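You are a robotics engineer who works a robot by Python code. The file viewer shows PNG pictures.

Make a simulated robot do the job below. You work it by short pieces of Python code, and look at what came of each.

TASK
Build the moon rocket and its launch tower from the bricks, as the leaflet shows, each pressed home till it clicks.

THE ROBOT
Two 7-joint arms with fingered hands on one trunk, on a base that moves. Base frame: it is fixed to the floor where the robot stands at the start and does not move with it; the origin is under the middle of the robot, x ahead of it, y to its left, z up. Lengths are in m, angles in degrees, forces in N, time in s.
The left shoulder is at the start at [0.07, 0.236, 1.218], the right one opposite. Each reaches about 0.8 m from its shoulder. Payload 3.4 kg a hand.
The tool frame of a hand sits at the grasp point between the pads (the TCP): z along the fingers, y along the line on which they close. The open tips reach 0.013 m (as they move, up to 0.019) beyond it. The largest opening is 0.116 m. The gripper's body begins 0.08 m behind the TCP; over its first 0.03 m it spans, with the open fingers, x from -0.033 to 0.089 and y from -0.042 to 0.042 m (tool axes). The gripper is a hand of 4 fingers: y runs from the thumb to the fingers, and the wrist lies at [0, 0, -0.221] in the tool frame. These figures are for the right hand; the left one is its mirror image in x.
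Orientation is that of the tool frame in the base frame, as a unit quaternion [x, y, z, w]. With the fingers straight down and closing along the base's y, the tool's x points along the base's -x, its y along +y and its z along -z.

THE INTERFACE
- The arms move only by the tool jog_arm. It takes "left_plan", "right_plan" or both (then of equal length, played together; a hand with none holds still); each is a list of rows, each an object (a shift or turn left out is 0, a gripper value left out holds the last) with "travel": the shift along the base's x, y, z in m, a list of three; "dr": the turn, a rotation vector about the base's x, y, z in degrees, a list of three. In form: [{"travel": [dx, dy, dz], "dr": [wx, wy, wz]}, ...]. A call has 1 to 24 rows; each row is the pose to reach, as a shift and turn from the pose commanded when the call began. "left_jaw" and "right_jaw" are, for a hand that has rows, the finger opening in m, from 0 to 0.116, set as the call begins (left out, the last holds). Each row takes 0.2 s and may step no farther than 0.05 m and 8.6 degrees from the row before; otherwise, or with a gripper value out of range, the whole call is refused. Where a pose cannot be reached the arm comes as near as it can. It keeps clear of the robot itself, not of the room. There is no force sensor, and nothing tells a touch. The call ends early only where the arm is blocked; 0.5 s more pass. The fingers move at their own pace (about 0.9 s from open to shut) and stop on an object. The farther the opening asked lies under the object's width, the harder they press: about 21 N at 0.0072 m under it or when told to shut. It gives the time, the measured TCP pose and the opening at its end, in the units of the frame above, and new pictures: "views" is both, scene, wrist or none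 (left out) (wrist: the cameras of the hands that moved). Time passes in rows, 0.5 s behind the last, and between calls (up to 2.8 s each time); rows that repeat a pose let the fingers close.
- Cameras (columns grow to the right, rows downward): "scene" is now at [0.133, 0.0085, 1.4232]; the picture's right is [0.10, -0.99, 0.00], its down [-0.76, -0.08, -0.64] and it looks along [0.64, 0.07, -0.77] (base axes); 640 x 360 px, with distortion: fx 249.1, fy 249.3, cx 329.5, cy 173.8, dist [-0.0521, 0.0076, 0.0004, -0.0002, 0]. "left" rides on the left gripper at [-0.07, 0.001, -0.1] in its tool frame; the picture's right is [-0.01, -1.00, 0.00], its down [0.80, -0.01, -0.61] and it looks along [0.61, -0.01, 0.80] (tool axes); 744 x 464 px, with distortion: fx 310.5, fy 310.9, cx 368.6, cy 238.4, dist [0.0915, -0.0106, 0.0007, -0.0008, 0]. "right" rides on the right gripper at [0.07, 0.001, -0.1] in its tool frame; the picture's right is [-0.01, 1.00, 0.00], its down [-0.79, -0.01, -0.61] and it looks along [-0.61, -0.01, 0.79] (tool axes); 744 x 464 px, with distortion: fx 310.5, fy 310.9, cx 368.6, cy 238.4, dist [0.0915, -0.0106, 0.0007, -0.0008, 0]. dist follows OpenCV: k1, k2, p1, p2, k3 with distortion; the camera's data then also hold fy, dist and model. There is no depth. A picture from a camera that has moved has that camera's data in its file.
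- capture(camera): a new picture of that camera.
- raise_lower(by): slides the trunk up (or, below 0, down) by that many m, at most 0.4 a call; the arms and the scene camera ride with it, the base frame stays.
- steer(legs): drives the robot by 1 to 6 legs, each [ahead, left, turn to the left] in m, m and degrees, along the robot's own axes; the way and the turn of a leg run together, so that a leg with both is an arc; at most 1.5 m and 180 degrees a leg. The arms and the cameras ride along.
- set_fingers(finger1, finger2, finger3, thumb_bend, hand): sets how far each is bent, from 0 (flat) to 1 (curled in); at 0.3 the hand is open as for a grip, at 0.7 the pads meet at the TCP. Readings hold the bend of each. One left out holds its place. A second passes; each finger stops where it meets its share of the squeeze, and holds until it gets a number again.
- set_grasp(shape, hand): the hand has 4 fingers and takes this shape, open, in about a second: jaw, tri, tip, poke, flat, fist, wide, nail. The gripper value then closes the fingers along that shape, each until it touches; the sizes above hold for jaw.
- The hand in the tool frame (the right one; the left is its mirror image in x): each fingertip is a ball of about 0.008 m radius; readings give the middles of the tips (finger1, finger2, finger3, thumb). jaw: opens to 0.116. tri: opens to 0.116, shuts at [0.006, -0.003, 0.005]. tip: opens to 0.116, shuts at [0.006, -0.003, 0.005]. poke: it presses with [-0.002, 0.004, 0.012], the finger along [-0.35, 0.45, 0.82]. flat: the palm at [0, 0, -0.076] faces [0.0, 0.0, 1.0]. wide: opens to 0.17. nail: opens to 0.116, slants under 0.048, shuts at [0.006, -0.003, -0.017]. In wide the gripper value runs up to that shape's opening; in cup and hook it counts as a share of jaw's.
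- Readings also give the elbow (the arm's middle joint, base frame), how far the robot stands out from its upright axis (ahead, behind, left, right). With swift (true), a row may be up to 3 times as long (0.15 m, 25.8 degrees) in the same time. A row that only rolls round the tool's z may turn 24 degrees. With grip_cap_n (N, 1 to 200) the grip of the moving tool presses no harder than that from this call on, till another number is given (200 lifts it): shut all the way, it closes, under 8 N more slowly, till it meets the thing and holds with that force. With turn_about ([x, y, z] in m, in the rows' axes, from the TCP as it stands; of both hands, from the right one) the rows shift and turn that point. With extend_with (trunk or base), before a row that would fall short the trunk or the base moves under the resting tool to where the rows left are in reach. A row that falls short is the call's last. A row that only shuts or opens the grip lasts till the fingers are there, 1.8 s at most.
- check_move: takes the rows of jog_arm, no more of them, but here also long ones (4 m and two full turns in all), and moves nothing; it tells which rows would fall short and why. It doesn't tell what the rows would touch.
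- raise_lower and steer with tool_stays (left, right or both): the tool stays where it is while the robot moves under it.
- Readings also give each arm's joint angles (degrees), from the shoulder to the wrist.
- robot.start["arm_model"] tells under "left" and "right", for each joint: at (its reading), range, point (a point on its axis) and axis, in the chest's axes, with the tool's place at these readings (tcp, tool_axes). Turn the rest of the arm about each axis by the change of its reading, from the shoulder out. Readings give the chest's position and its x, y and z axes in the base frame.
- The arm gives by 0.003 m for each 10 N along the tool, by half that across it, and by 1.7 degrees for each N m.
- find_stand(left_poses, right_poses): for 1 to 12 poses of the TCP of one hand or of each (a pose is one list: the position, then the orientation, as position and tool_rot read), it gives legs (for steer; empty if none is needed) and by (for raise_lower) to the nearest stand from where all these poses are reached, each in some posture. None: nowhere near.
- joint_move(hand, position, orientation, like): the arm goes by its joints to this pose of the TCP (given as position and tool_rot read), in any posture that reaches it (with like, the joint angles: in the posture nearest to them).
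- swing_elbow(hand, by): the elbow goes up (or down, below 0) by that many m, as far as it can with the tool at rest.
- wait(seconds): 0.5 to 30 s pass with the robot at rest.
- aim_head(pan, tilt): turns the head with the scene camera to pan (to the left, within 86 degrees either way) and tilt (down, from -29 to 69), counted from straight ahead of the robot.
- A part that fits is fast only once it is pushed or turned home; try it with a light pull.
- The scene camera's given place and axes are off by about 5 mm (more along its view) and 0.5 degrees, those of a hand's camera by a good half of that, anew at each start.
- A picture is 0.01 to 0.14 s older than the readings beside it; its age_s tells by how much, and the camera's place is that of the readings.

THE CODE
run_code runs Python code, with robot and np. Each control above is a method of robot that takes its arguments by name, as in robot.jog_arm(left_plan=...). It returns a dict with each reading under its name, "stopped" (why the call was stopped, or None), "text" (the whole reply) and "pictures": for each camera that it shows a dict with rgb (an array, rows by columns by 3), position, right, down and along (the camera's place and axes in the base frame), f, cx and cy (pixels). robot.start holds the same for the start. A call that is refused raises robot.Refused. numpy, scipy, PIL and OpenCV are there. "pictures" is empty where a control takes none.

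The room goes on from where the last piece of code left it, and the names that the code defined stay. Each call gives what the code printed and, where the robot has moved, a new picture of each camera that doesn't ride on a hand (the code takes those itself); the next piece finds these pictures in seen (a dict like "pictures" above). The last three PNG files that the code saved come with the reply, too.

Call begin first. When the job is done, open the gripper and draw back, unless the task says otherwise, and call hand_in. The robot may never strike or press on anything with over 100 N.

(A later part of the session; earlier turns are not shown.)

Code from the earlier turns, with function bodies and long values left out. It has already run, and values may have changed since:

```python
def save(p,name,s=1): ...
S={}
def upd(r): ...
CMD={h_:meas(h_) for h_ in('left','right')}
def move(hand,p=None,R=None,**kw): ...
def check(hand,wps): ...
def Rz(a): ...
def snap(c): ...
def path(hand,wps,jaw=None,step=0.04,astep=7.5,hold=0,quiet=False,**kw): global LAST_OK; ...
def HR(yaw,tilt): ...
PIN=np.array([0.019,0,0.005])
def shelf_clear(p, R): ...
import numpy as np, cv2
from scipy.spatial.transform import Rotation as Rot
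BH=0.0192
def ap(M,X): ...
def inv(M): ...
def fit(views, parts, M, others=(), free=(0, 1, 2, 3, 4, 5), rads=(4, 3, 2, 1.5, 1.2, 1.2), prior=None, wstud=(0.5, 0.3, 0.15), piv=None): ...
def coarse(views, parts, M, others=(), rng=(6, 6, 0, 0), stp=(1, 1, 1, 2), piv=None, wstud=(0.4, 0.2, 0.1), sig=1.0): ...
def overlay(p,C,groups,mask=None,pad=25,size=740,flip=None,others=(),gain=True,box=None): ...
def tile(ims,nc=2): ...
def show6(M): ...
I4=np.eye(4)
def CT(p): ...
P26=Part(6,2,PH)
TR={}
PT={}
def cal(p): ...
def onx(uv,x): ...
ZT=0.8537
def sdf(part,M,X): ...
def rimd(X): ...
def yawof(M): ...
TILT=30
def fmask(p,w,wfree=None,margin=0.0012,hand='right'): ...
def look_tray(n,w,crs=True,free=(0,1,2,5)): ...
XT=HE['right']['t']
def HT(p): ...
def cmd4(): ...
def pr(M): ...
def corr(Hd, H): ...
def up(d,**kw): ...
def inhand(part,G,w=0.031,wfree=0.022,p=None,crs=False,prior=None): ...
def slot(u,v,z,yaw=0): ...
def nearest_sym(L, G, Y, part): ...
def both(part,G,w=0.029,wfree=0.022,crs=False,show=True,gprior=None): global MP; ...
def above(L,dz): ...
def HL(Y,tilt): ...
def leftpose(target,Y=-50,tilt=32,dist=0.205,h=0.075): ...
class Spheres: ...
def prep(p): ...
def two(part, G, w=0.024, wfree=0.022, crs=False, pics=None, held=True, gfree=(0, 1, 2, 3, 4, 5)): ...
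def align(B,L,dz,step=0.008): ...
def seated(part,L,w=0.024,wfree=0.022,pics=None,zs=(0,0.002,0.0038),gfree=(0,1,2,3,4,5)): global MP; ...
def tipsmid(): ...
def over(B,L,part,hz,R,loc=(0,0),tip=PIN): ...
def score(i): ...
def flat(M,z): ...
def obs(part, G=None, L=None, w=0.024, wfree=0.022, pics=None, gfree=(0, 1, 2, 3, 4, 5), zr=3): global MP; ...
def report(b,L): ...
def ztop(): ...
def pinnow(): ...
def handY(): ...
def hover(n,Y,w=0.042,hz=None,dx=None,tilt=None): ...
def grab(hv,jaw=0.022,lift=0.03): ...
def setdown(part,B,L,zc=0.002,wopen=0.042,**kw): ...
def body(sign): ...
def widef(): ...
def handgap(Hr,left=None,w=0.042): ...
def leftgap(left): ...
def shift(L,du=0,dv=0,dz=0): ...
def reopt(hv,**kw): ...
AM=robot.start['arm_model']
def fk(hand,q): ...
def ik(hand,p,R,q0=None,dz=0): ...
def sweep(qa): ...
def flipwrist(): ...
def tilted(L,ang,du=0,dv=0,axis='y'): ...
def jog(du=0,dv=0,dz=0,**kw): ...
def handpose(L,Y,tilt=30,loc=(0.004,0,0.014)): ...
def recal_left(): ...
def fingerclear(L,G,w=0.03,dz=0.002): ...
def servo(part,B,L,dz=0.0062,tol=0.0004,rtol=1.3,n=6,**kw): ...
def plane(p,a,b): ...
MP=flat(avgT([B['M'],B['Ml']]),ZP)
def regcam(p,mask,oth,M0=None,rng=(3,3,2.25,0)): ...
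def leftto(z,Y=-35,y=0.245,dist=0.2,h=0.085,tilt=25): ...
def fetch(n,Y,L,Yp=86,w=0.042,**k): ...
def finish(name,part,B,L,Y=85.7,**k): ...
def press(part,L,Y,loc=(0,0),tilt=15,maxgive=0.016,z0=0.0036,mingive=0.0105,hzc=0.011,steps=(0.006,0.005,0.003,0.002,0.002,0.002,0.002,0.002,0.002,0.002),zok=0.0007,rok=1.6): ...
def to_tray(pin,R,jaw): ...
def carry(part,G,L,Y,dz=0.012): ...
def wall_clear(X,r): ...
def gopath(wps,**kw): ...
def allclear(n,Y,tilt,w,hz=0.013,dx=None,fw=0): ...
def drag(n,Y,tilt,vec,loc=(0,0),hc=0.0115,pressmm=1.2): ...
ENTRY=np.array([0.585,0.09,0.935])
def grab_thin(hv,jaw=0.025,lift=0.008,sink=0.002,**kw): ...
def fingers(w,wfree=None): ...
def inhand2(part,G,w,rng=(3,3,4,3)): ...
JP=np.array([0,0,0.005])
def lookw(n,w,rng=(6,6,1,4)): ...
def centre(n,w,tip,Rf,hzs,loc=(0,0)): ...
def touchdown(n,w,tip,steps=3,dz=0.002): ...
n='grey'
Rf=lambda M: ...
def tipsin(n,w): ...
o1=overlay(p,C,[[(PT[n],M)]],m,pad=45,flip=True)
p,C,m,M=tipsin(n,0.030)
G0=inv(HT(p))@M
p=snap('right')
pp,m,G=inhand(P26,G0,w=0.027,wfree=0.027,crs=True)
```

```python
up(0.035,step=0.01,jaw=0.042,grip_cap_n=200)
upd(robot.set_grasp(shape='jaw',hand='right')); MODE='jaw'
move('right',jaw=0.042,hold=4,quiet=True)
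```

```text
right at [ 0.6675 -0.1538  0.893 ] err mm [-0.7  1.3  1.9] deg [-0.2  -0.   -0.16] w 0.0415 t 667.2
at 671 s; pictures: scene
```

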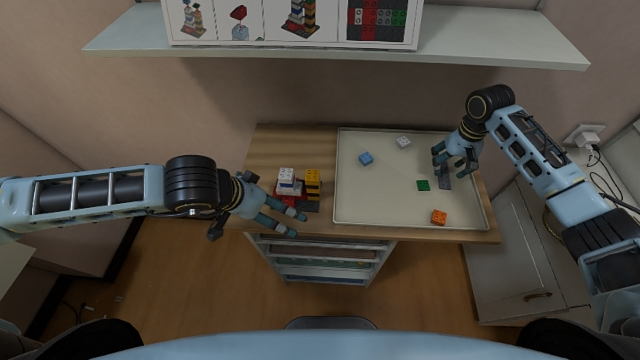

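```python
print(AM['right']['range'], ENTRY, TILT, ztop())
FAR=np.array([-0.019,0,0.005])
Mg=TR['grey']; pg=ap(Mg,np.array([[0,0,0.008]]))[0]; Yg=yawof(Mg)
Lg=slot(16,0,5*BH); pp=ap(MP@Lg,np.array([[0,0,0.012]]))[0]
def seq(wps,q=None,pin=FAR,n=6):
    q=np.array(S['right_joint angles'] if q is None else q,float); p0,R0=wps[0]
    for p1,R1 in wps[1:]:
        rv=(R1*R0.inv()).as_rotvec()
        for i in range(1,n+1):
            R=Rot.from_rotvec(rv*i/n)*R0; p=np.array(p0)+(np.array(p1)-p0)*i/n; q,e,el=ik('right',p-R.apply(pin),R,q)
        print(np.round(p1,3),q,e,el); p0,R0=np.array(p1),R1
    return q
P0=CMD['right'][0]+CMD['right'][1].apply(FAR); R0=CMD['right'][1]; A=np.array([0.65,-0.15,0.94]); Rt=HR(Yg,35)
for sgn in(1,-1):
    print('roll',sgn)
    seq([(P0,R0),(A,Rt),(A,Rt*Rz(sgn*90)),(A,Rt*Rz(sgn*180)),(A,HR(Yg+180,-50)),(A,HR(Yg+180,-62)),(pg,HR(Yg+180,-62)),(A,HR(Yg+180,-62)),((0.62,0.05,0.99),HR(Yg+230,-62)),(pp+[0,0,0.03],HR(265.7,-62)),(pp,HR(265.7,-62))])
print('near'); seq([(P0,R0),(A,Rt),(pg,HR(Yg,47)),(A,HR(Yg,47)),((0.62,0.05,0.99),HR(40,47)),(pp,HR(85.7,47))],pin=PIN)
```

```text
[[-66.0, 170.0], [-23.0, 147.0], [-147.0, 147.0], [2.0, 144.0], [-164.0, 164.0], [-115.0, 115.0], [-172.0, 172.0]] [0.585 0.09  0.935] 30 0.9565999999999999
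roll 1
[ 0.65 -0.15  0.94] [ 45  78 -67 125  38 -61 -22] 0.0 [ 0.29 -0.33  1.19]
[ 0.65 -0.15  0.94] [ 53  73 -72 122  40 -65  68] 0.0 [ 0.31 -0.32  1.18]
[ 0.65 -0.15  0.94] [  7  42  -8 120  27 -84 123] 0.0 [ 0.27 -0.24  1.03]
[ 0.65 -0.15  0.94] [ -7  16   6 127   8 -71 103] 0.0 [ 0.21 -0.14  0.97]
[ 0.65 -0.15  0.94] [-17  13   7 128   2 -52 104] 0.0 [ 0.17 -0.13  0.97]
[ 0.668 -0.153  0.862] [-16  11   4 113  -1 -37 105] 0.0 [ 0.17 -0.12  0.97]
[ 0.65 -0.15  0.94] [-17  13   7 128   2 -52 104] 0.0 [ 0.17 -0.13  0.97]
[0.62 0.05 0.99] [ -4  38 -12 132  46 -51  83] 0.0 [ 0.23 -0.23  1.02]
[0.606 0.243 0.994] [ 39  27 -49 102  84 -55  50] 0.0 [ 0.39 -0.17  1.05]
[0.606 0.243 0.964] [ 35  25 -49  99  83 -54  45] 0.0 [ 0.38 -0.16  1.04]
roll -1
[ 0.65 -0.15  0.94] [ 45  78 -67 125  38 -61 -22] 0.0 [ 0.29 -0.33  1.19]
[ 0.65 -0.15  0.94] [  61   80  -81  122   43  -57 -115] 0.0 [ 0.29 -0.33  1.2 ]
[ 0.65 -0.15  0.94] [ 119   62 -147  122   36  -52 -172] 23.7 [ 0.36 -0.3   1.29]
[ 0.65 -0.15  0.94] [ 113   73 -143  127   16  -52 -172] 0.0 [ 0.31 -0.32  1.25]
[ 0.65 -0.15  0.94] [  84   78 -121  128   -9  -57 -164] 0.0 [ 0.3  -0.33  1.21]
[ 0.668 -0.153  0.862] [  70   68 -118  113  -19  -56 -152] 0.0 [ 0.33 -0.31  1.18]
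[ 0.65 -0.15  0.94] [  84   78 -121  128   -9  -57 -164] 0.0 [ 0.3  -0.33  1.21]
[0.62 0.05 0.99] [ 116   63 -146  132  -15  -23 -166] 0.0 [ 0.35 -0.3   1.28]
[0.606 0.243 0.994] [  47   32  -60  102  -89   47 -130] 0.0 [ 0.41 -0.19  1.08]
[0.606 0.243 0.964] [  44   31  -60   99  -89   46 -135] 0.0 [ 0.4  -0.18  1.07]
near
[ 0.65 -0.15  0.94] [ 54  75 -70 120  44 -63 -27] 0.0 [ 0.3  -0.32  1.19]
[ 0.668 -0.153  0.862] [ 24  66 -54 113  12 -52 -17] 0.0 [ 0.29 -0.31  1.12]
[ 0.65 -0.15  0.94] [ 38  78 -61 126  23 -58 -15] 0.0 [ 0.28 -0.33  1.18]
[0.62 0.05 0.99] [ 49  64 -63 130  50 -50 -62] 0.0 [ 0.33 -0.3   1.15]
[0.606 0.243 0.964] [  62   29  -75   98   85  -50 -117] 0.0 [ 0.44 -0.17  1.12]
at 671 s; pictures: none, as the robot has not moved
```

```python
NEAR=np.array([0.019,0,0.005]); print(PIN)
A=np.array([0.655,-0.15,0.94]); Rt=HR(Yg,35)
T=lambda p,R,pin=FAR:(np.array(p)-R.apply(pin),R)
wps=[T(A-[0,0,0.01],Rt,JP),T(A,Rt*Rz(60),JP),T(A,Rt*Rz(120),JP),T(A,Rt*Rz(180),JP),T(A,HR(Yg+180,-62))]
r=check('right',wps+[T(pg,HR(Yg+180,-62))])
print([round(shelf_clear(*w),3) for w in wps])
```

```text
[0.019 0.    0.005]
right hand would fall short: row 4, 5 (row 4: joint 3, 7 at its end (1 is at the shoulder); short by 0.002 m and 11.0 degrees; another posture of the arm reaches the last pose; with extend_with the robot looks for a place from which the rows are in reach)
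right fingertips at the last pose, as now bent (base frame): [[0.679, -0.183, 0.897], [0.662, -0.18, 0.863], [0.671, -0.123, 0.863], [0.688, -0.126, 0.897]]
[np.float64(0.098), np.float64(0.092), np.float64(0.092), np.float64(0.092), np.float64(0.165)]
at 671 s; pictures: scene
```

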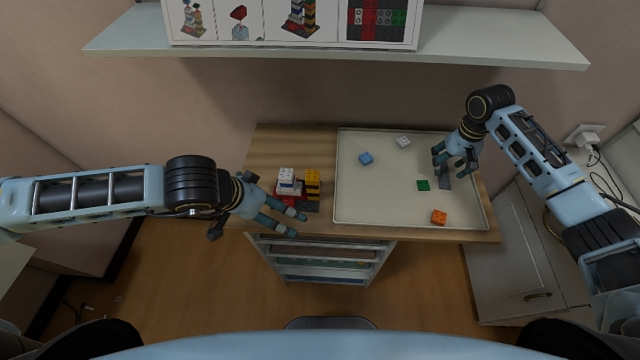

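```python
A=np.array([0.665,-0.15,0.95]); Rt=HR(Yg,55)
path('right',[T(A-[0,0,0.02],HR(Yg,30),JP),T(A,Rt,JP)],hold=1); print(S['right_joint angles'],S['right_elbow'])
upd(robot.swing_elbow(hand='right',by=-0.10)); print(S['right_joint angles'],S['right_elbow'],S['right_position'])
wps=[T(A,Rt*Rz(60),JP),T(A,Rt*Rz(120),JP),T(A,Rt*Rz(180),JP),T(A,HR(Yg+180,-62))]
r=check('right',wps+[T(pg,HR(Yg+180,-62))])
```

```text
right at [ 0.6584 -0.1487  0.9552] err mm [-2.6  0.7  2.3] deg [ 0.03 -0.09 -0.17] w 0.0413 t 672.9
[3.0, 69.5, -29.0, 127.7, 5.8, -57.2, -16.8] [0.2504, -0.3144, 1.1303]
[-11.2, 43.4, -5.9, 127.5, 6.5, -60.2, -45.9] [0.2084, -0.2535, 1.0349] [0.6589, -0.1486, 0.9557]
every row is in reach
right fingertips at the last pose, as now bent (base frame): [[0.679, -0.183, 0.897], [0.662, -0.18, 0.863], [0.671, -0.123, 0.863], [0.688, -0.126, 0.897]]
at 674 s; pictures: scene
```

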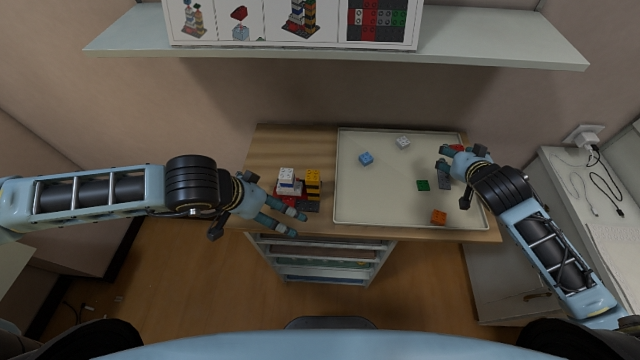

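```python
path('right',wps,hold=1); print(S['right_joint angles'],S['right_elbow'])
Rf=lambda M: HR(yawof(M)+180,-62)
R=Rf(TR['grey'])
F=np.vstack([fingers(0.042),body(1)]); X=pg-R.apply(FAR)+R.apply(F[:,:3])
print({k:round((sdf(PT[k],TR[k],X)-F[:,3]).min()*1e3,1) for k in TR},'rim',(rimd(X)-F[:,3]).min(),'floor',np.sort(X[:,2]-F[:,3]-ZT)[:8])
path('right',[T(pg+[0,0,0.035],R)],hold=1,step=0.015); print(S['right_joint angles'],S['right_elbow'])
p,C,m,M,inf=lookw('grey',0.042); print(show6(M),inf['inl'],ap(inv(M)@HT(p),FAR[None])*1e3)
save(p,'a.png'); save(overlay(p,C,[[(P26,M)]],m,pad=45),'b.png')
```

```text
right at [ 0.6682 -0.1504  0.9709] err mm [-1.3  0.3  1.8] deg [ 0.45 -0.06  0.05] w 0.0413 t 680.8
[-8.8, -9.2, 15.2, 127.7, 4.9, -55.4, 78.3] [0.2027, -0.031, 0.9655]
{'wh_far': np.float64(96.6), 'lblue': np.float64(146.7), 'green': np.float64(2.3), 'orange': np.float64(32.0), 'grey': np.float64(5.1), 'slD': np.float64(65.2)} rim 0.021452682807852192 floor [0.0002 0.0002 0.0012 0.0012 0.0023 0.0023 0.0033 0.0033]
right at [ 0.6728 -0.1521  0.9168] err mm [0.8 1.5 0.7] deg [ 0.4  -0.21 -0.11] w 0.0413 t 682.0
[-11.4, -9.1, 15.7, 119.4, 7.2, -44.7, 76.4] [0.1917, -0.0284, 0.9636]
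p(mm) [ 668.17 -153.94  853.15] rpy [ 0.    0.   -8.66] 0.7122368801965052 [[-0.5487  2.4866 44.8494]]
at 682 s; pictures: scene, a.png, b.png
```

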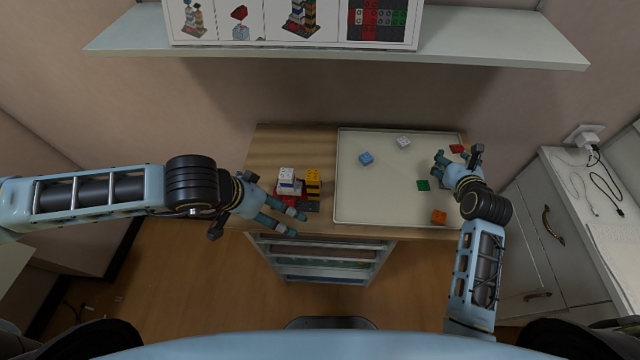

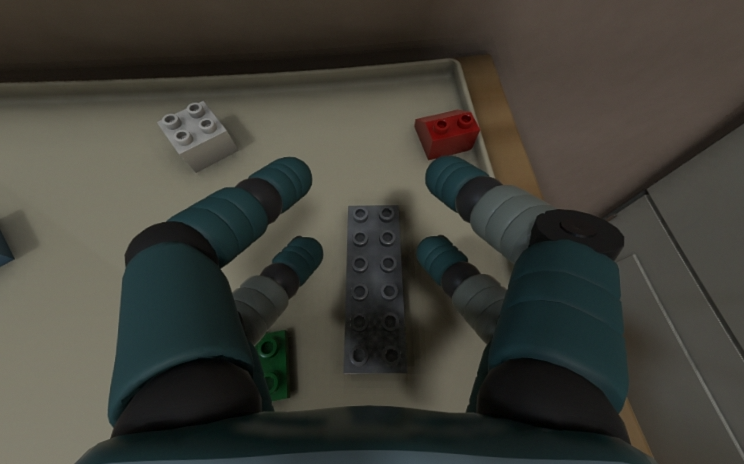

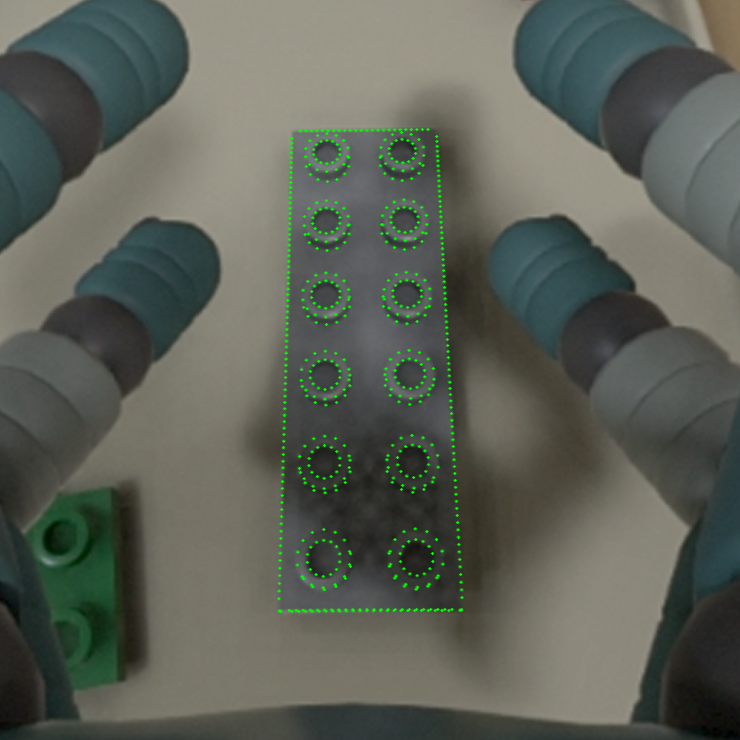

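```python
TF=-58
Rf=lambda M: HR(yawof(M)+180,TF); n='grey'
centre(n,0.042,FAR,Rf,[0.028,0.016,0.016,0.016,0.012,0.012])
print('g0',(np.array(S['right_position'])-CMD['right'][0])*1e3)
G=touchdown(n,0.042,FAR,steps=3,dz=0.0018)
p,C,m,M=tipsin(n,0.042)
save(overlay(p,C,[[(PT[n],M)]],m,pad=45),'a.png'); print(S['right_joint angles'],S['right_elbow'])
```

```text
tip in part [-0.5  2.5 44.8] p(mm) [ 668.17 -153.94  853.16] rpy [ 0.    0.   -8.67] 0.71
  tip in part [-0.6 -0.5 27.4] p(mm) [ 666.91 -153.77  853.31] rpy [ 0.    0.   -8.58] 0.68
  tip in part [-0.6 -0.8 15.7] p(mm) [ 667.32 -153.66  854.47] rpy [ 0.    0.   -8.68] 0.68
  tip in part [-0.8 -0.6 16.1] p(mm) [ 667.69 -153.31  854.17] rpy [ 0.    0.   -8.68] 0.67
g0 [-1.8687  0.0515  1.4499]
  tip in part [-0.9 -0.7 14.2] give [-1.9 -0.6  0. ]
  tip in part [ 0.  -0.3 12.7] give [-0.2  1.4  0.5]
  tip in part [ 0. -1. 11.] give [-1.5 -1.3  1.9]
w 0.0413 give [-1.5 -1.3  1.9] inl 0.64 p(mm) [ 667.13 -153.74  854.11] rpy [ 0.    0.   -8.75]
[[20.2, -30.3, 43.1], [-0.3, -30.4, 11.8], [0.1, 28.0, 10.6], [20.2, 28.1, 42.6]]
[-9.9, -8.7, 16.3, 114.3, 6.3, -45.2, 76.0] [0.1984, -0.0309, 0.966]
at 686 s; pictures: scene, a.png
```

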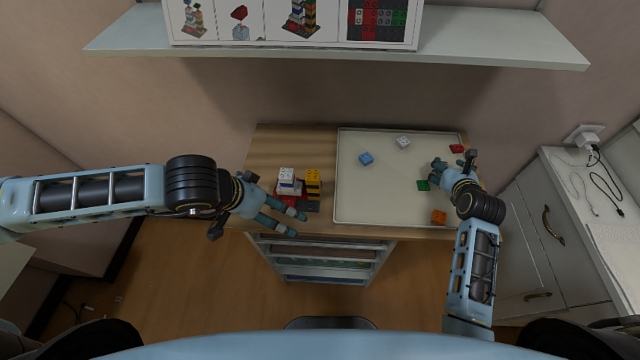

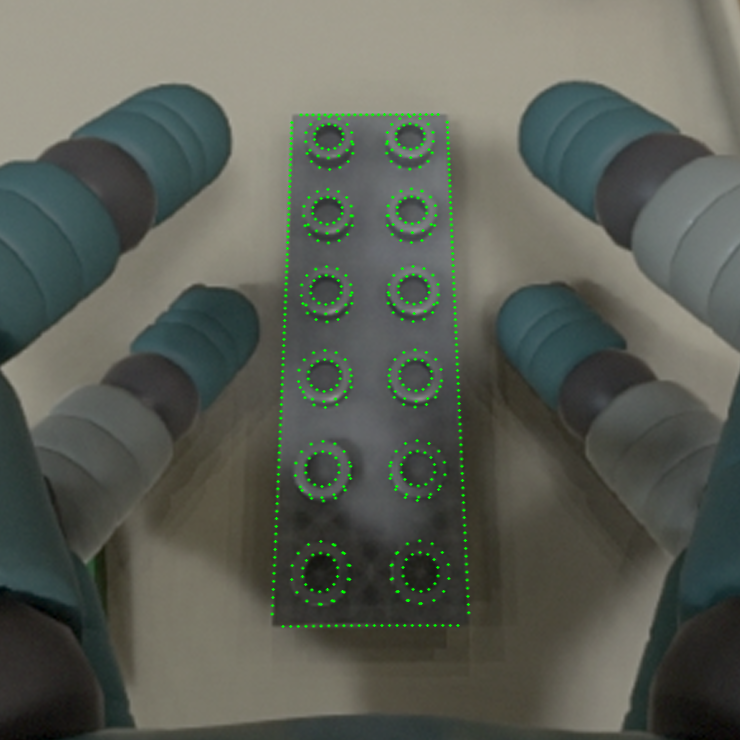

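```python
move('right',CMD['right'][0]+[0,0.0008,0],jaw=0.037,hold=3,quiet=True); tipsin(n,0.037)
for i in range(4):
    up(-0.0015,hold=1,quiet=True); p,C,m,M=tipsin(n,0.037)
print(S['right_fingertips'])
save(overlay(p,C,[[(PT[n],M)]],m,pad=45),'a.png')
```

```text
w 0.0361 give [-1.5 -1.6  1.5] inl 0.65 p(mm) [ 666.87 -154.78  854.03] rpy [ 0.    0.   -8.43]
[[18.5, -25.9, 43.9], [0.4, -26.3, 11.5], [0.2, 27.9, 10.6], [20.2, 26.7, 43.7]]
w 0.0362 give [-1.9  0.9  0.3] inl 0.69 p(mm) [ 667.52 -154.44  853.66] rpy [ 0.    0.   -8.41]
[[17.6, -25.7, 42.7], [-0.5, -26.1, 10.3], [-0.7, 28.1, 9.5], [19.3, 26.9, 42.5]]
w 0.0362 give [-1.  -0.   2.7] inl 0.68 p(mm) [ 667.98 -155.11  854.8 ] rpy [ 0.    0.   -8.46]
[[17.5, -25.4, 41.9], [-0.6, -25.8, 9.4], [-0.7, 28.3, 8.6], [19.2, 27.2, 41.7]]
w 0.0366 give [-1.1  0.1  3.7] inl 0.65 p(mm) [ 667.95 -154.33  854.76] rpy [ 0.    0.   -8.42]
[[17.4, -25.3, 41.4], [-0.6, -25.7, 8.9], [-1.5, 28.3, 7.2], [19.1, 27.3, 41.1]]
w 0.0363 give [-2.7  0.1  4.3] inl 0.68 p(mm) [ 667.12 -155.01  853.64] rpy [ 0.    0.   -8.37]
[[17.1, -24.9, 41.3], [-0.9, -25.3, 8.9], [-1.0, 28.1, 7.7], [18.8, 27.6, 41.2]]
[[0.0188, 0.0267, 0.0033], [-0.0183, 0.0269, 0.0051], [-0.0192, -0.0265, 0.0052], [0.0198, -0.0259, 0.0044]]
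at 690 s; pictures: scene, a.png
```

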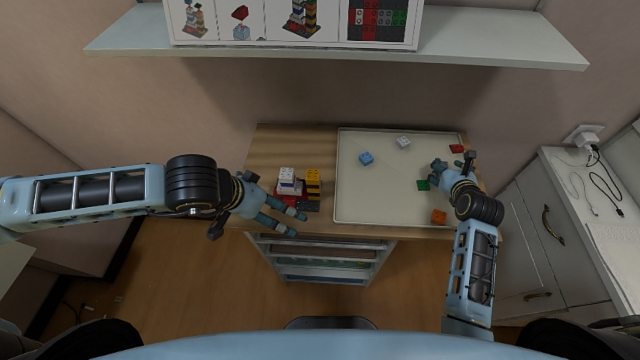

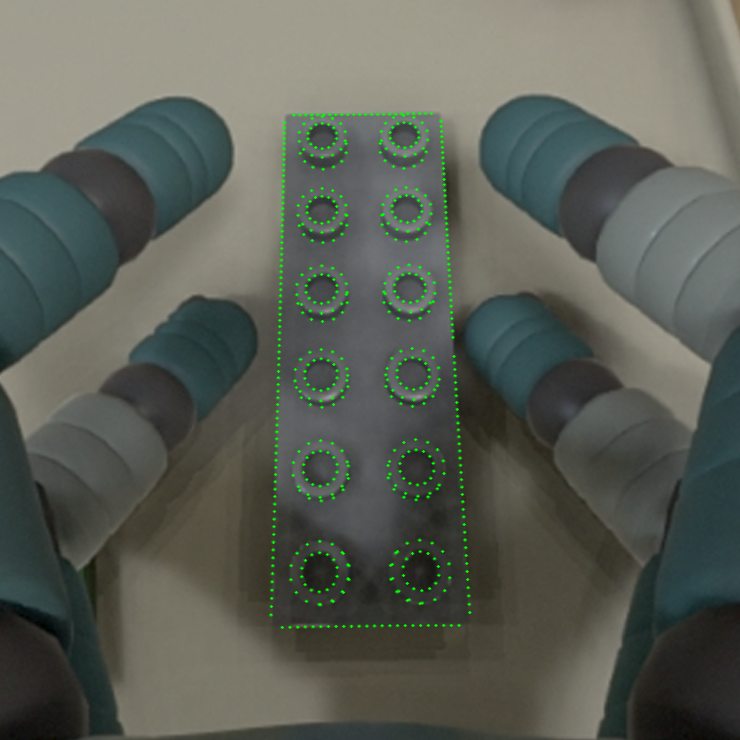

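```python
move('right',jaw=0.020,hold=6,quiet=True,grip_cap_n=7); p,C,m,M=tipsin(n,0.029)
print(S['right_fingertips']); o1=overlay(p,C,[[(PT[n],M)]],m,pad=45)
G0=inv(HT(p))@M
up(0.016,step=0.006,hold=1); print(S['right_grip_width'],S['right_fingertips'])
pp_,m,G=inhand(P26,G0,w=0.02,wfree=0.029,crs=True); print(show6(G0),show6(G)); print('far pinch in part',ap(inv(G),FAR[None])*1e3)
save(tile([o1,overlay(pp_,XT,[[(P26,G)]],m,pad=45)]),'b.png')
```

```text
w 0.0197 give [-3.   3.1  6.2] inl 0.5 p(mm) [ 667.56 -153.67  853.6 ] rpy [ 0.    0.   -8.96]
[[18.6, -15.6, 41.5], [-0.6, -19.6, 9.8], [-1.4, 22.7, 8.8], [18.0, 19.7, 41.8]]
[[0.0191, 0.0178, 0.0057], [-0.018, 0.0215, 0.0061], [-0.019, -0.0208, 0.0061], [0.0192, -0.0175, 0.0051]]
right at [ 0.6739 -0.1526  0.893 ] err mm [-0.8  2.   0.7] deg [ 0.04  0.03 -0.08] w 0.0185 t 693.9
0.0185 [[0.0191, 0.0178, 0.0057], [-0.0195, 0.0156, 0.004], [-0.0184, -0.0143, 0.0035], [0.0192, -0.0175, 0.0051]]
in hand: pinch in brick [23.14  1.81 44.03] world p(mm) [ 667.53 -153.91  860.76] rpy [-0.07 -4.44 -8.77] rms 0.25 inl 0.67 sd [0.06 0.06 0.25 0.85 0.36 0.11]
p(mm) [-25.88   1.88  11.84] rpy [179.78 -58.13   0.56] p(mm) [-30.16   1.43  12.61] rpy [-179.72  -53.48    0.19]
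far pinch in part [[ 0.5241  1.5354 13.4883]]
at 694 s; pictures: scene, b.png
```

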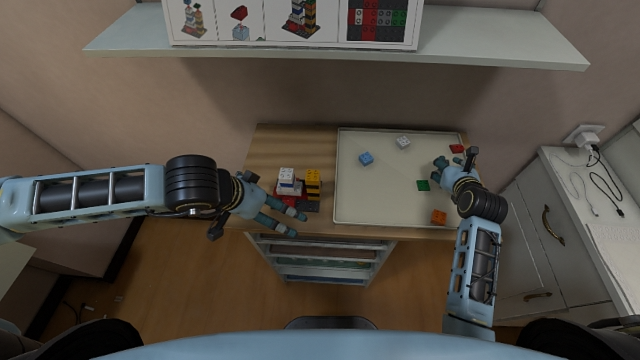

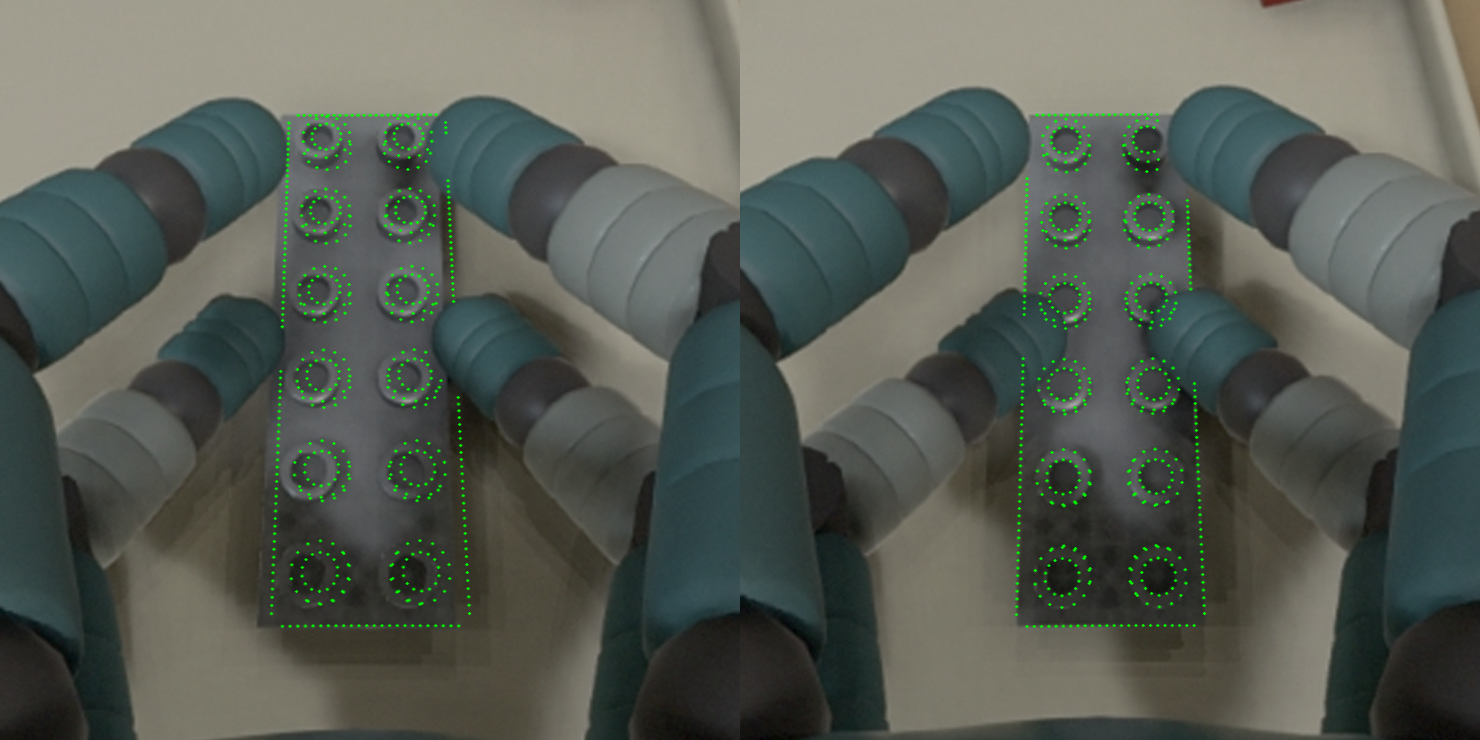

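```python
upd(robot.wait(seconds=0.5)); print(S['right_grip_width'],S['right_fingertips'])
pp_,m,G=inhand(P26,G,w=0.02,wfree=0.015,crs=True); print('far pinch in part',ap(inv(G),FAR[None])*1e3)
o1=overlay(pp_,XT,[[(P26,G)]],m,pad=45)
p,C,m,M,inf=lookw('grey',0.018); print(show6(M),inf['inl'])
save(tile([o1,overlay(p,C,[[(P26,M)]],m,pad=45)]),'b.png'); save(p,'a.png',1.5)
```

```text
0.0192 [[0.0191, 0.0178, 0.0057], [-0.0195, 0.0146, 0.004], [-0.0194, -0.0149, 0.0038], [0.0192, -0.0175, 0.0051]]
in hand: pinch in brick [24.04  0.11 43.79] world p(mm) [ 668.05 -152.54  860.4 ] rpy [-0.57 -5.97 -8.8 ] rms 0.25 inl 0.68 sd [0.06 0.07 0.25 0.89 0.38 0.11]
far pinch in part [[ 0.6216  0.0856 13.866 ]]
p(mm) [ 668.48 -151.71  853.73] rpy [ 0.    0.   -9.44] 0.6796223434508625
at 695 s; pictures: scene, b.png, a.png
```

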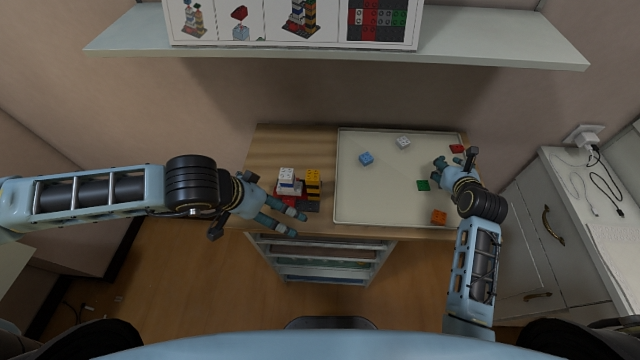

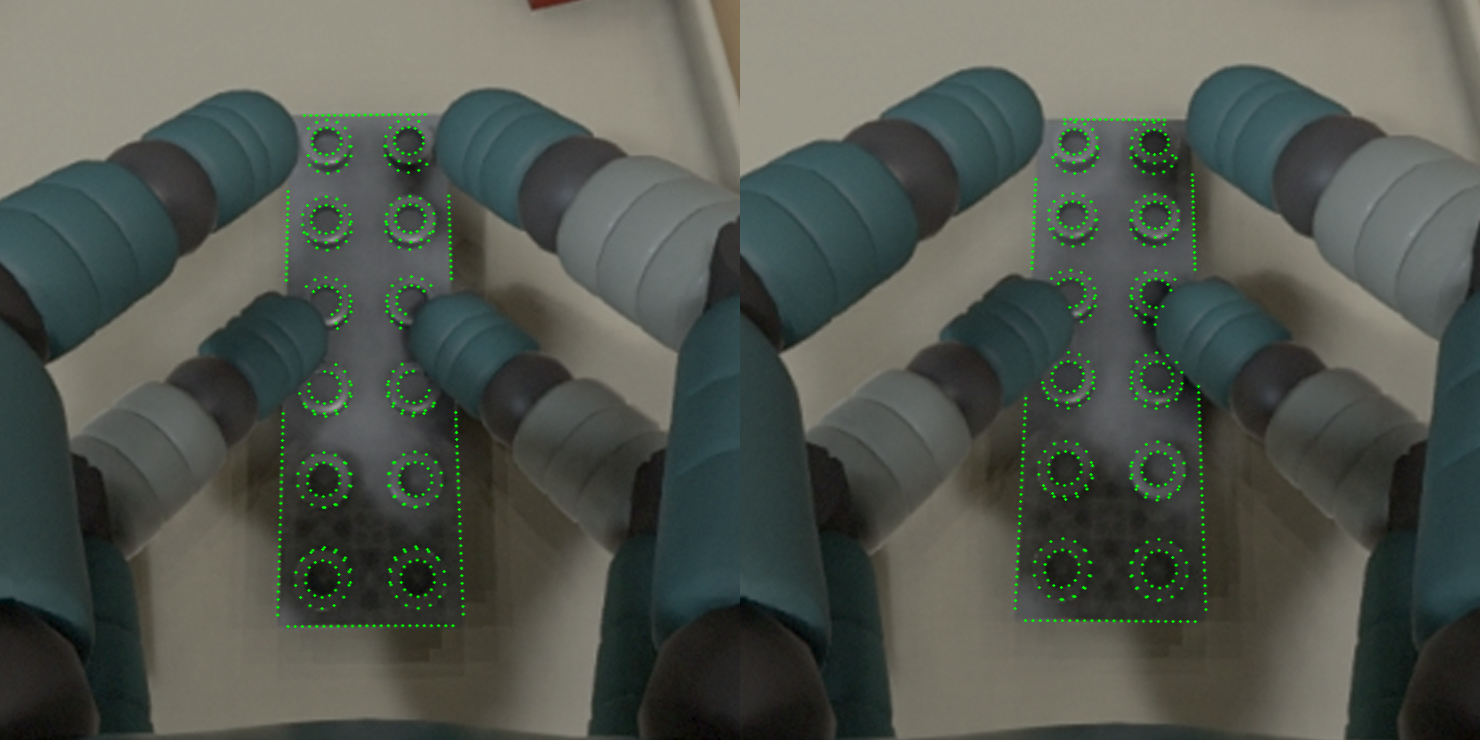

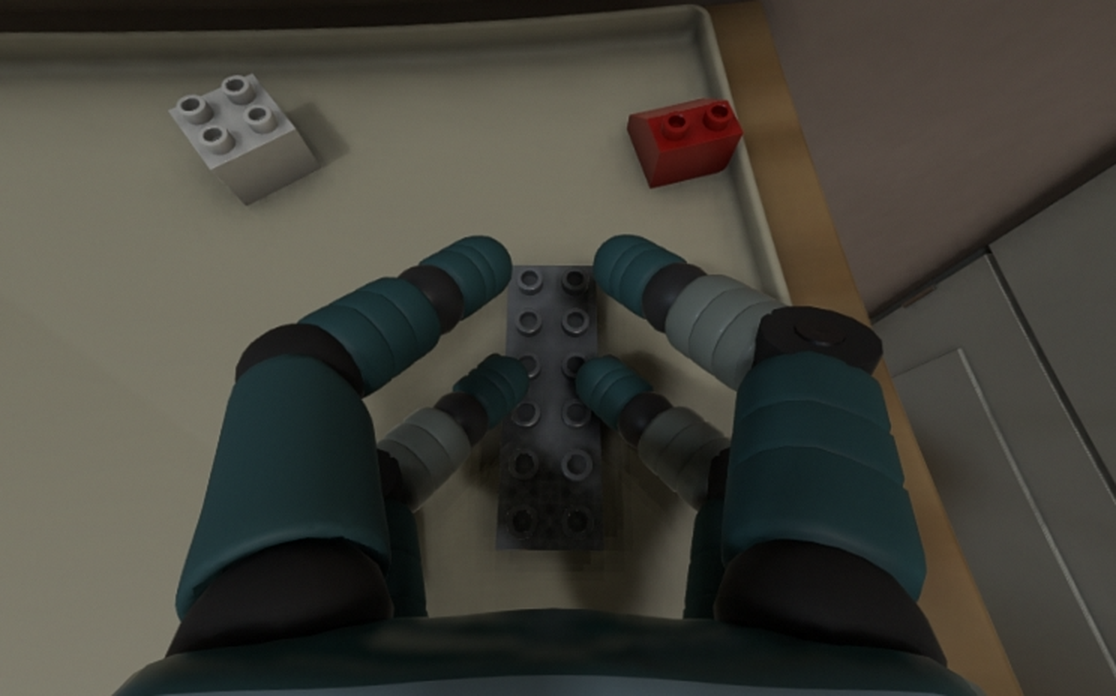

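```python
n='grey'; M=TR[n]; R=Rf(M)
move('right',jaw=0.010,hold=3,quiet=True,grip_cap_n=200); print(S['right_fingertips'])
centre(n,0.010,FAR,Rf,[0.021,0.021])
g0=np.array(S['right_position'])-CMD['right'][0]
G=touchdown(n,0.010,FAR,steps=4,dz=0.002)
```

```text
[[0.0187, 0.0135, 0.0053], [-0.0186, 0.0119, 0.0038], [-0.0194, -0.0132, 0.0037], [0.019, -0.0124, 0.0055]]
  tip in part [-1.1 -0.6 20.5] p(mm) [ 668.42 -151.74  853.67] rpy [ 0.    0.   -9.46] 0.68
  tip in part [-0.   0.2 21.2] p(mm) [ 668.47 -152.11  854.55] rpy [ 0.   0.  -9.4] 0.68
  tip in part [ 0.6  0.5 19.3] give [-1.2  1.6 -0.1]
  tip in part [ 0.8  0.2 17. ] give [-1.2  1.2  1.2]
  tip in part [ 0.5  0.5 15.8] give [-0.5  1.8  1.6]
  tip in part [ 0.3  0.3 15. ] give [-0.4  1.7  3.3]
at 699 s; pictures: scene
```

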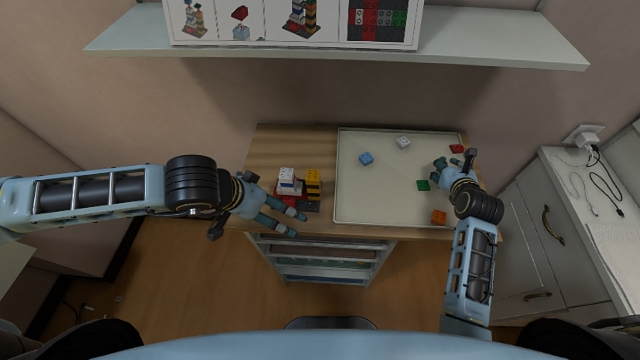

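```python
up(-0.0007,hold=1,quiet=True)
vec=Rz(-6).apply([0.042,0,0])
move('right',CMD['right'][0]+vec,step=0.004,hold=1)
TR[n][:3,3]+=vec
p,C,m,M,inf=lookw(n,0.010); print(show6(M),inf['inl'],ap(inv(M)@HT(p),FAR[None])*1e3)
up(0.02,step=0.006,jaw=0.040,hold=2)
TF=-73; R=Rf(M); pg=ap(M,np.array([[0,0,0.0063]]))[0]; pg[2]=ZT+0.0063
F=np.vstack([fingers(0.040),body(1)]); X=pg-R.apply(FAR)+R.apply(F[:,:3])
print({k:round((sdf(PT[k],TR[k],X)-F[:,3]).min()*1e3,1) for k in TR},'rim',(rimd(X)-F[:,3]).min(),'floor',np.round((X[:,2]-F[:,3]-ZT)[42:63]*1e3,1), np.round((X[:,2]-F[:,3]-ZT)[84:]*1e3,1))
r=check('right',[T(pg+[0,0,0.03],R),T(pg,R)]); print(ik('right',*T(pg,R)))
save(snap('right'),'a.png')
```

```text
right at [ 0.7159 -0.1565  0.8873] err mm [-1.7  2.2  3.2] deg [-0.04 -0.26 -0.11] w 0.0089 t 702.4
p(mm) [ 709.56 -157.33  853.82] rpy [ 0.    0.   -9.49] 0.6498741221603892 [[ 0.2857  0.9043 14.9495]]
right at [ 0.7184 -0.1582  0.9062] err mm [0.8 0.5 2.1] deg [ 0.13 -0.17 -0.16] w 0.0394 t 703.7
{'wh_far': np.float64(72.7), 'lblue': np.float64(136.5), 'green': np.float64(7.8), 'orange': np.float64(10.6), 'grey': np.float64(4.0), 'slD': np.float64(34.9)} rim 0.016940806066395926 floor [-1.7 -1.1 -0.5  0.1  0.7  1.3  1.9  1.9  2.6  3.3  4.   4.8  5.5  6.2  6.2  7.8  9.5 11.1 12.7 14.4 16. ] [ 19.4  26.7  19.4  26.7  48.1  55.4  48.1  55.4  78.2 104.   29.8  38.6  30.5  52.7  52.7]
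every row is in reach
right fingertips at the last pose, as now bent (base frame): [[0.715, -0.186, 0.898], [0.703, -0.185, 0.861], [0.713, -0.129, 0.862], [0.724, -0.131, 0.898]]
(array([-10,   7,   5, 101, -10, -19, 109]), 0.0, array([ 0.2 , -0.1 ,  0.97]))
at 704 s; pictures: scene, a.png
```

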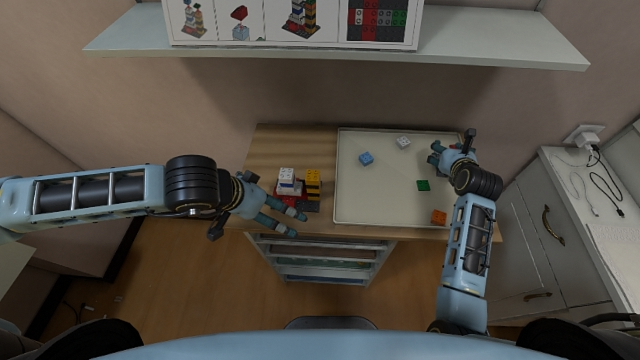

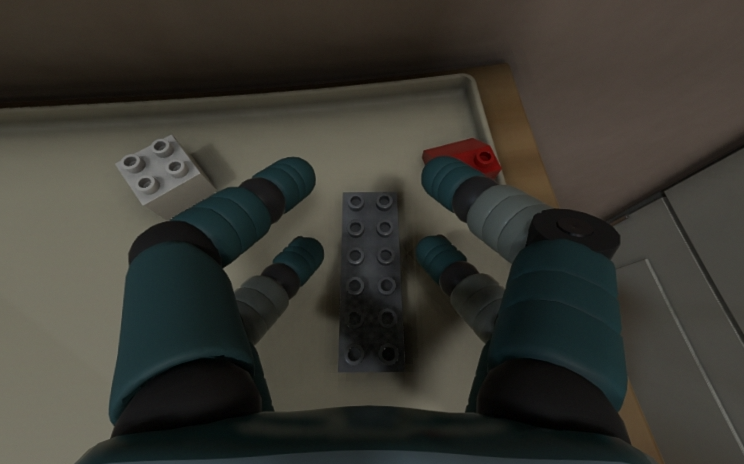

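```python
path('right',[T(pg+[0,0,0.03],R)],hold=1,quiet=True)
centre(n,0.040,FAR,Rf,[0.016,0.016,0.016,0.016])
print('g0',(np.array(S['right_position'])-CMD['right'][0])*1e3)
def tip2(n,w,wfree=None,rng=(2,2,1.5,0)):
    p=snap('right'); C=CT(p); m=fmask(p,w if wfree is None else wfree,w); v=[(p,C,m)]; it=[(PT[n],I4)]
    M=coarse(v,it,TR[n],rng=rng,stp=(0.5,0.5,0.75,2)); M,inf=fit(v,it,M,free=(0,1,2,5),rads=(3,2,1.5,1.2,1.2)); TR[n]=M
    H=inv(M)@HT(p); ft=np.array(S['right_fingertips'])
    print('nominal',np.round(ap(H,FAR[None])[0]*1e3,1),'tips',np.round(ap(H,ft[1:3])*1e3,1).tolist(),'give',np.round((np.array(S['right_position'])-CMD['right'][0])*1e3,1),'inl',round(inf['inl'],2),'z',round(M[2,3]*1e3,1))
    return p,C,m,M
up(-0.004,hold=1,quiet=True); tip2(n,0.04)
for i in range(4):
    up(-0.002,hold=1,quiet=True); p,C,m,M=tip2(n,0.04)
save(overlay(p,C,[[(PT[n],M)]],m,pad=45),'a.png')
```

```text
tip in part [-1.9  0.2 37.6] p(mm) [ 709.99 -156.72  853.56] rpy [ 0.    0.   -9.51] 0.72
  tip in part [ 0.4 -0.9 15.8] p(mm) [ 709.28 -156.75  854.15] rpy [ 0.    0.   -9.59] 0.7
g0 [-1.2992 -0.1506  0.9654]
nominal [ 0.4 -0.4 12.1] tips [[-0.6, -30.0, 12.1], [0.5, 27.4, 11.7]] give [-0.4  1.   0.9] inl 0.68 z 854.0
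nominal [ 1.2 -1.  10.1] tips [[0.2, -30.6, 10.1], [1.2, 26.8, 9.7]] give [-0.2 -1.1  2.4] inl 0.69 z 854.5
nominal [ 1.2 -0.7  8.6] tips [[0.1, -30.3, 8.6], [1.2, 27.1, 8.2]] give [ 1.3 -0.6  2.5] inl 0.68 z 854.2
nominal [ 0.5 -0.1  7.1] tips [[-0.5, -29.7, 7.0], [0.5, 27.7, 6.9]] give [-0.8  0.2  1.7] inl 0.71 z 853.7
nominal [ 0.6 -0.   6.8] tips [[0.5, -28.8, 7.2], [0.6, 27.8, 6.5]] give [-0.9  0.4  3.4] inl 0.7 z 853.5
at 709 s; pictures: scene, a.png
```

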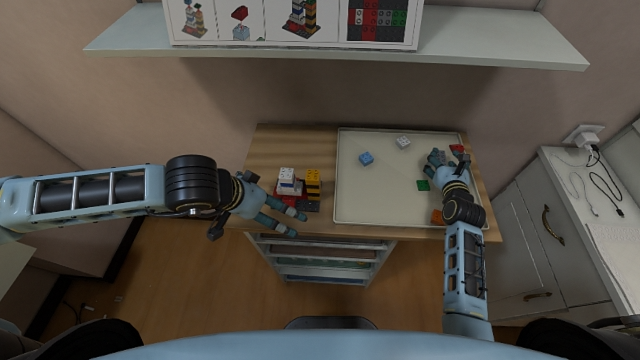

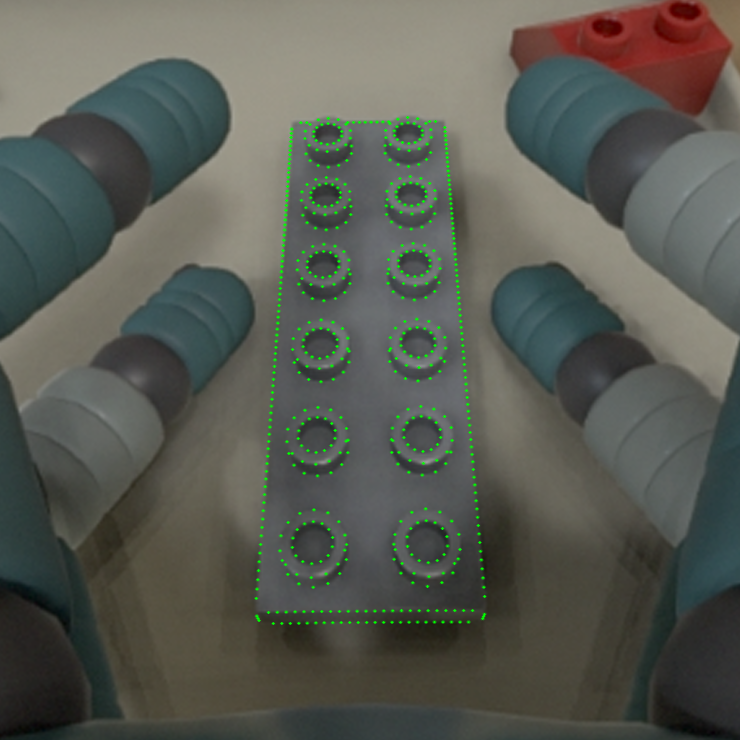

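```python
up(-0.0015,hold=1,quiet=True); tip2(n,0.04)
move('right',jaw=0.022,hold=6,quiet=True,grip_cap_n=8); p,C,m,M=tip2(n,0.028,0.022,rng=(3,3,1.5,0))
print(S['right_fingertips']); o1=overlay(p,C,[[(PT[n],M)]],m,pad=45)
G0=inv(HT(p))@M
up(0.014,step=0.005,hold=1); print(S['right_grip_width'],S['right_fingertips'])
pp_,m,G=inhand(P26,G0,w=0.02,wfree=0.028,crs=True); print(show6(G0),show6(G)); print('far pinch in part',ap(inv(G),FAR[None])*1e3)
save(tile([o1,overlay(pp_,XT,[[(P26,G)]],m,pad=45)]),'b.png')
```

```text
nominal [ 0.5 -0.2  6.7] tips [[-0.4, -27.8, 6.7], [0.5, 27.6, 6.4]] give [-1.   0.3  4.8] inl 0.72 z 853.6
nominal [0.1 0.5 7. ] tips [[1.0, -21.0, 6.7], [0.5, 22.2, 7.5]] give [-2.1  0.5  5.5] inl 0.7 z 853.9
[[0.0192, 0.0193, 0.0049], [-0.019, 0.0215, 0.0061], [-0.0184, -0.0217, 0.005], [0.0192, -0.0194, 0.0048]]
right at [ 0.7102 -0.1579  0.8886] err mm [-1.9  0.   0.1] deg [ 0.44  0.06 -0.12] w 0.0199 t 714.2
0.0199 [[0.0192, 0.0193, 0.0049], [-0.0188, 0.0107, 0.0023], [-0.0185, -0.0134, 0.0035], [0.0192, -0.0194, 0.0048]]
in hand: pinch in brick [15.24 -0.86 42.13] world p(mm) [ 705.66 -156.76  864.07] rpy [ -2.12  -0.68 -10.71] rms 0.33 inl 0.54 sd [0.14 0.08 0.39 1.2  0.59 0.16]
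p(mm) [-25.71   0.47   6.9 ] rpy [-178.05  -73.35   -1.83] p(mm) [-25.77   0.68   3.31] rpy [173.95 -72.22   3.72]
far pinch in part [[3.6589 0.4912 5.961 ]]
at 714 s; pictures: scene, b.png
```

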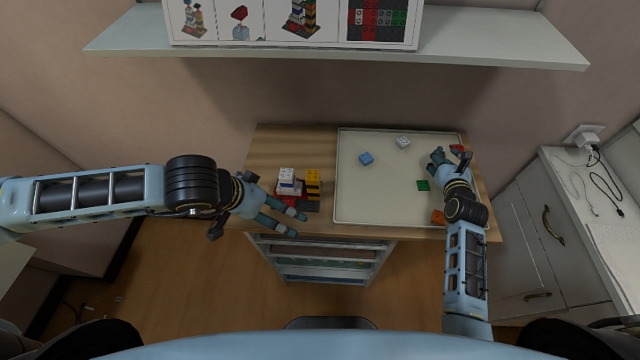

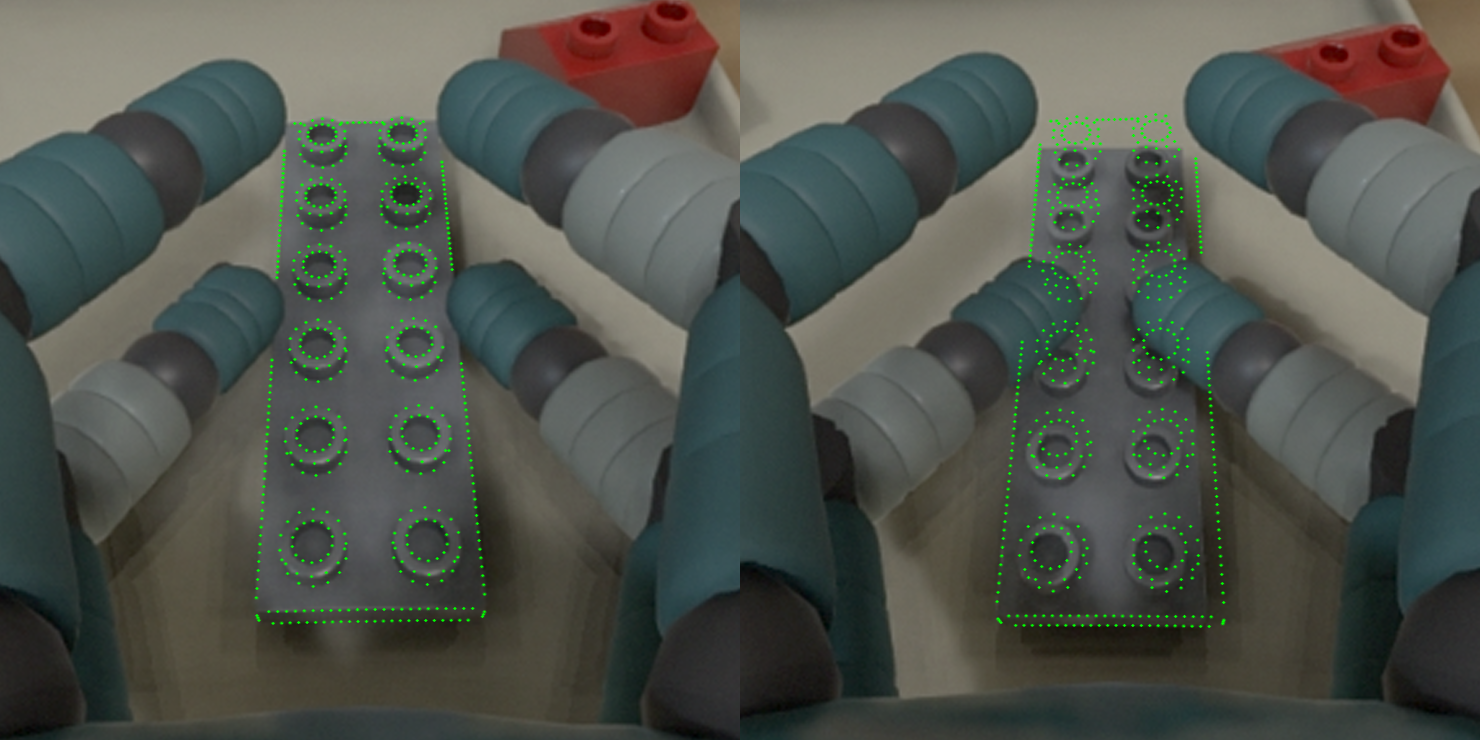

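```python
move('right',jaw=0.038,hold=3,quiet=True,grip_cap_n=200)
p,C,m,M,inf=lookw(n,0.038); print('now',show6(M),inf['inl'])
centre(n,0.038,FAR,Rf,[0.014,0.014,0.014])
def lower_to(n,w,target=7.3,maxn=7):
    for i in range(maxn):
        p,C,m,M=tip2(n,w); h=ap(inv(M)@HT(p),FAR[None])[0][2]*1e3
        if h<target: break
        up(-min(0.004,max(0.0008,(h-7.0)*0.8e-3)),hold=1,quiet=True)
    return p,C,m,M
p,C,m,M=lower_to(n,0.038)
move('right',jaw=0.022,hold=8,quiet=True,grip_cap_n=2); p,C,m,M=tip2(n,0.03,0.022,rng=(3,3,1.5,0)); print(S['right_fingertips'],S['time_s'])
upd(robot.wait(seconds=1.0)); p,C,m,M=tip2(n,0.03,0.022,rng=(3,3,1.5,0)); print(S['right_fingertips'],S['time_s'])
G0=inv(HT(p))@M
```

```text
now p(mm) [ 707.75 -155.43  853.73] rpy [  0.     0.   -10.61] 0.7324847834207757
  tip in part [ 1.9 -1.1 16.2] p(mm) [ 707.75 -155.43  853.73] rpy [  0.     0.   -10.62] 0.73
  tip in part [ 1.1  0.3 14.2] p(mm) [ 706.81 -155.18  854.5 ] rpy [  0.     0.   -10.68] 0.7
  tip in part [ 0.5 -0.6 13.7] p(mm) [ 707.76 -154.52  852.89] rpy [  0.     0.   -10.69] 0.7
nominal [ 0.5 -0.6 13.7] tips [[-0.4, -28.1, 14.4], [-0.3, 27.1, 13.3]] give [ 0.   0.6 -0.2] inl 0.7 z 852.9
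nominal [ 0.4 -0.3 10.4] tips [[-0.5, -27.8, 11.1], [-0.3, 27.4, 9.9]] give [-1.4  0.3  1. ] inl 0.71 z 853.4
nominal [ 0.5 -0.9  7.8] tips [[-0.4, -28.4, 8.5], [-0.3, 26.8, 7.4]] give [0.6 0.8 1.8] inl 0.7 z 853.8
nominal [ 0.4 -0.3  6.8] tips [[-0.5, -27.8, 7.5], [-0.4, 27.4, 6.4]] give [-1.1  1.   2. ] inl 0.69 z 854.3
nominal [-0.3  0.3  7.1] tips [[-0.1, -20.1, 6.8], [-0.3, 21.7, 6.9]] give [-1.4  1.3  2.3] inl 0.71 z 854.3
[[0.0194, 0.0202, 0.0054], [-0.0193, 0.0204, 0.0053], [-0.0191, -0.0214, 0.005], [0.0188, -0.0185, 0.004]] 721.1
nominal [0.1 0.4 7. ] tips [[0.3, -20.0, 6.7], [0.0, 21.8, 6.8]] give [-1.1  1.3  2.2] inl 0.7 z 854.3
[[0.0194, 0.0202, 0.0054], [-0.0193, 0.0204, 0.0053], [-0.0191, -0.0214, 0.005], [0.0188, -0.0185, 0.004]] 722.1
at 722 s; pictures: scene
```

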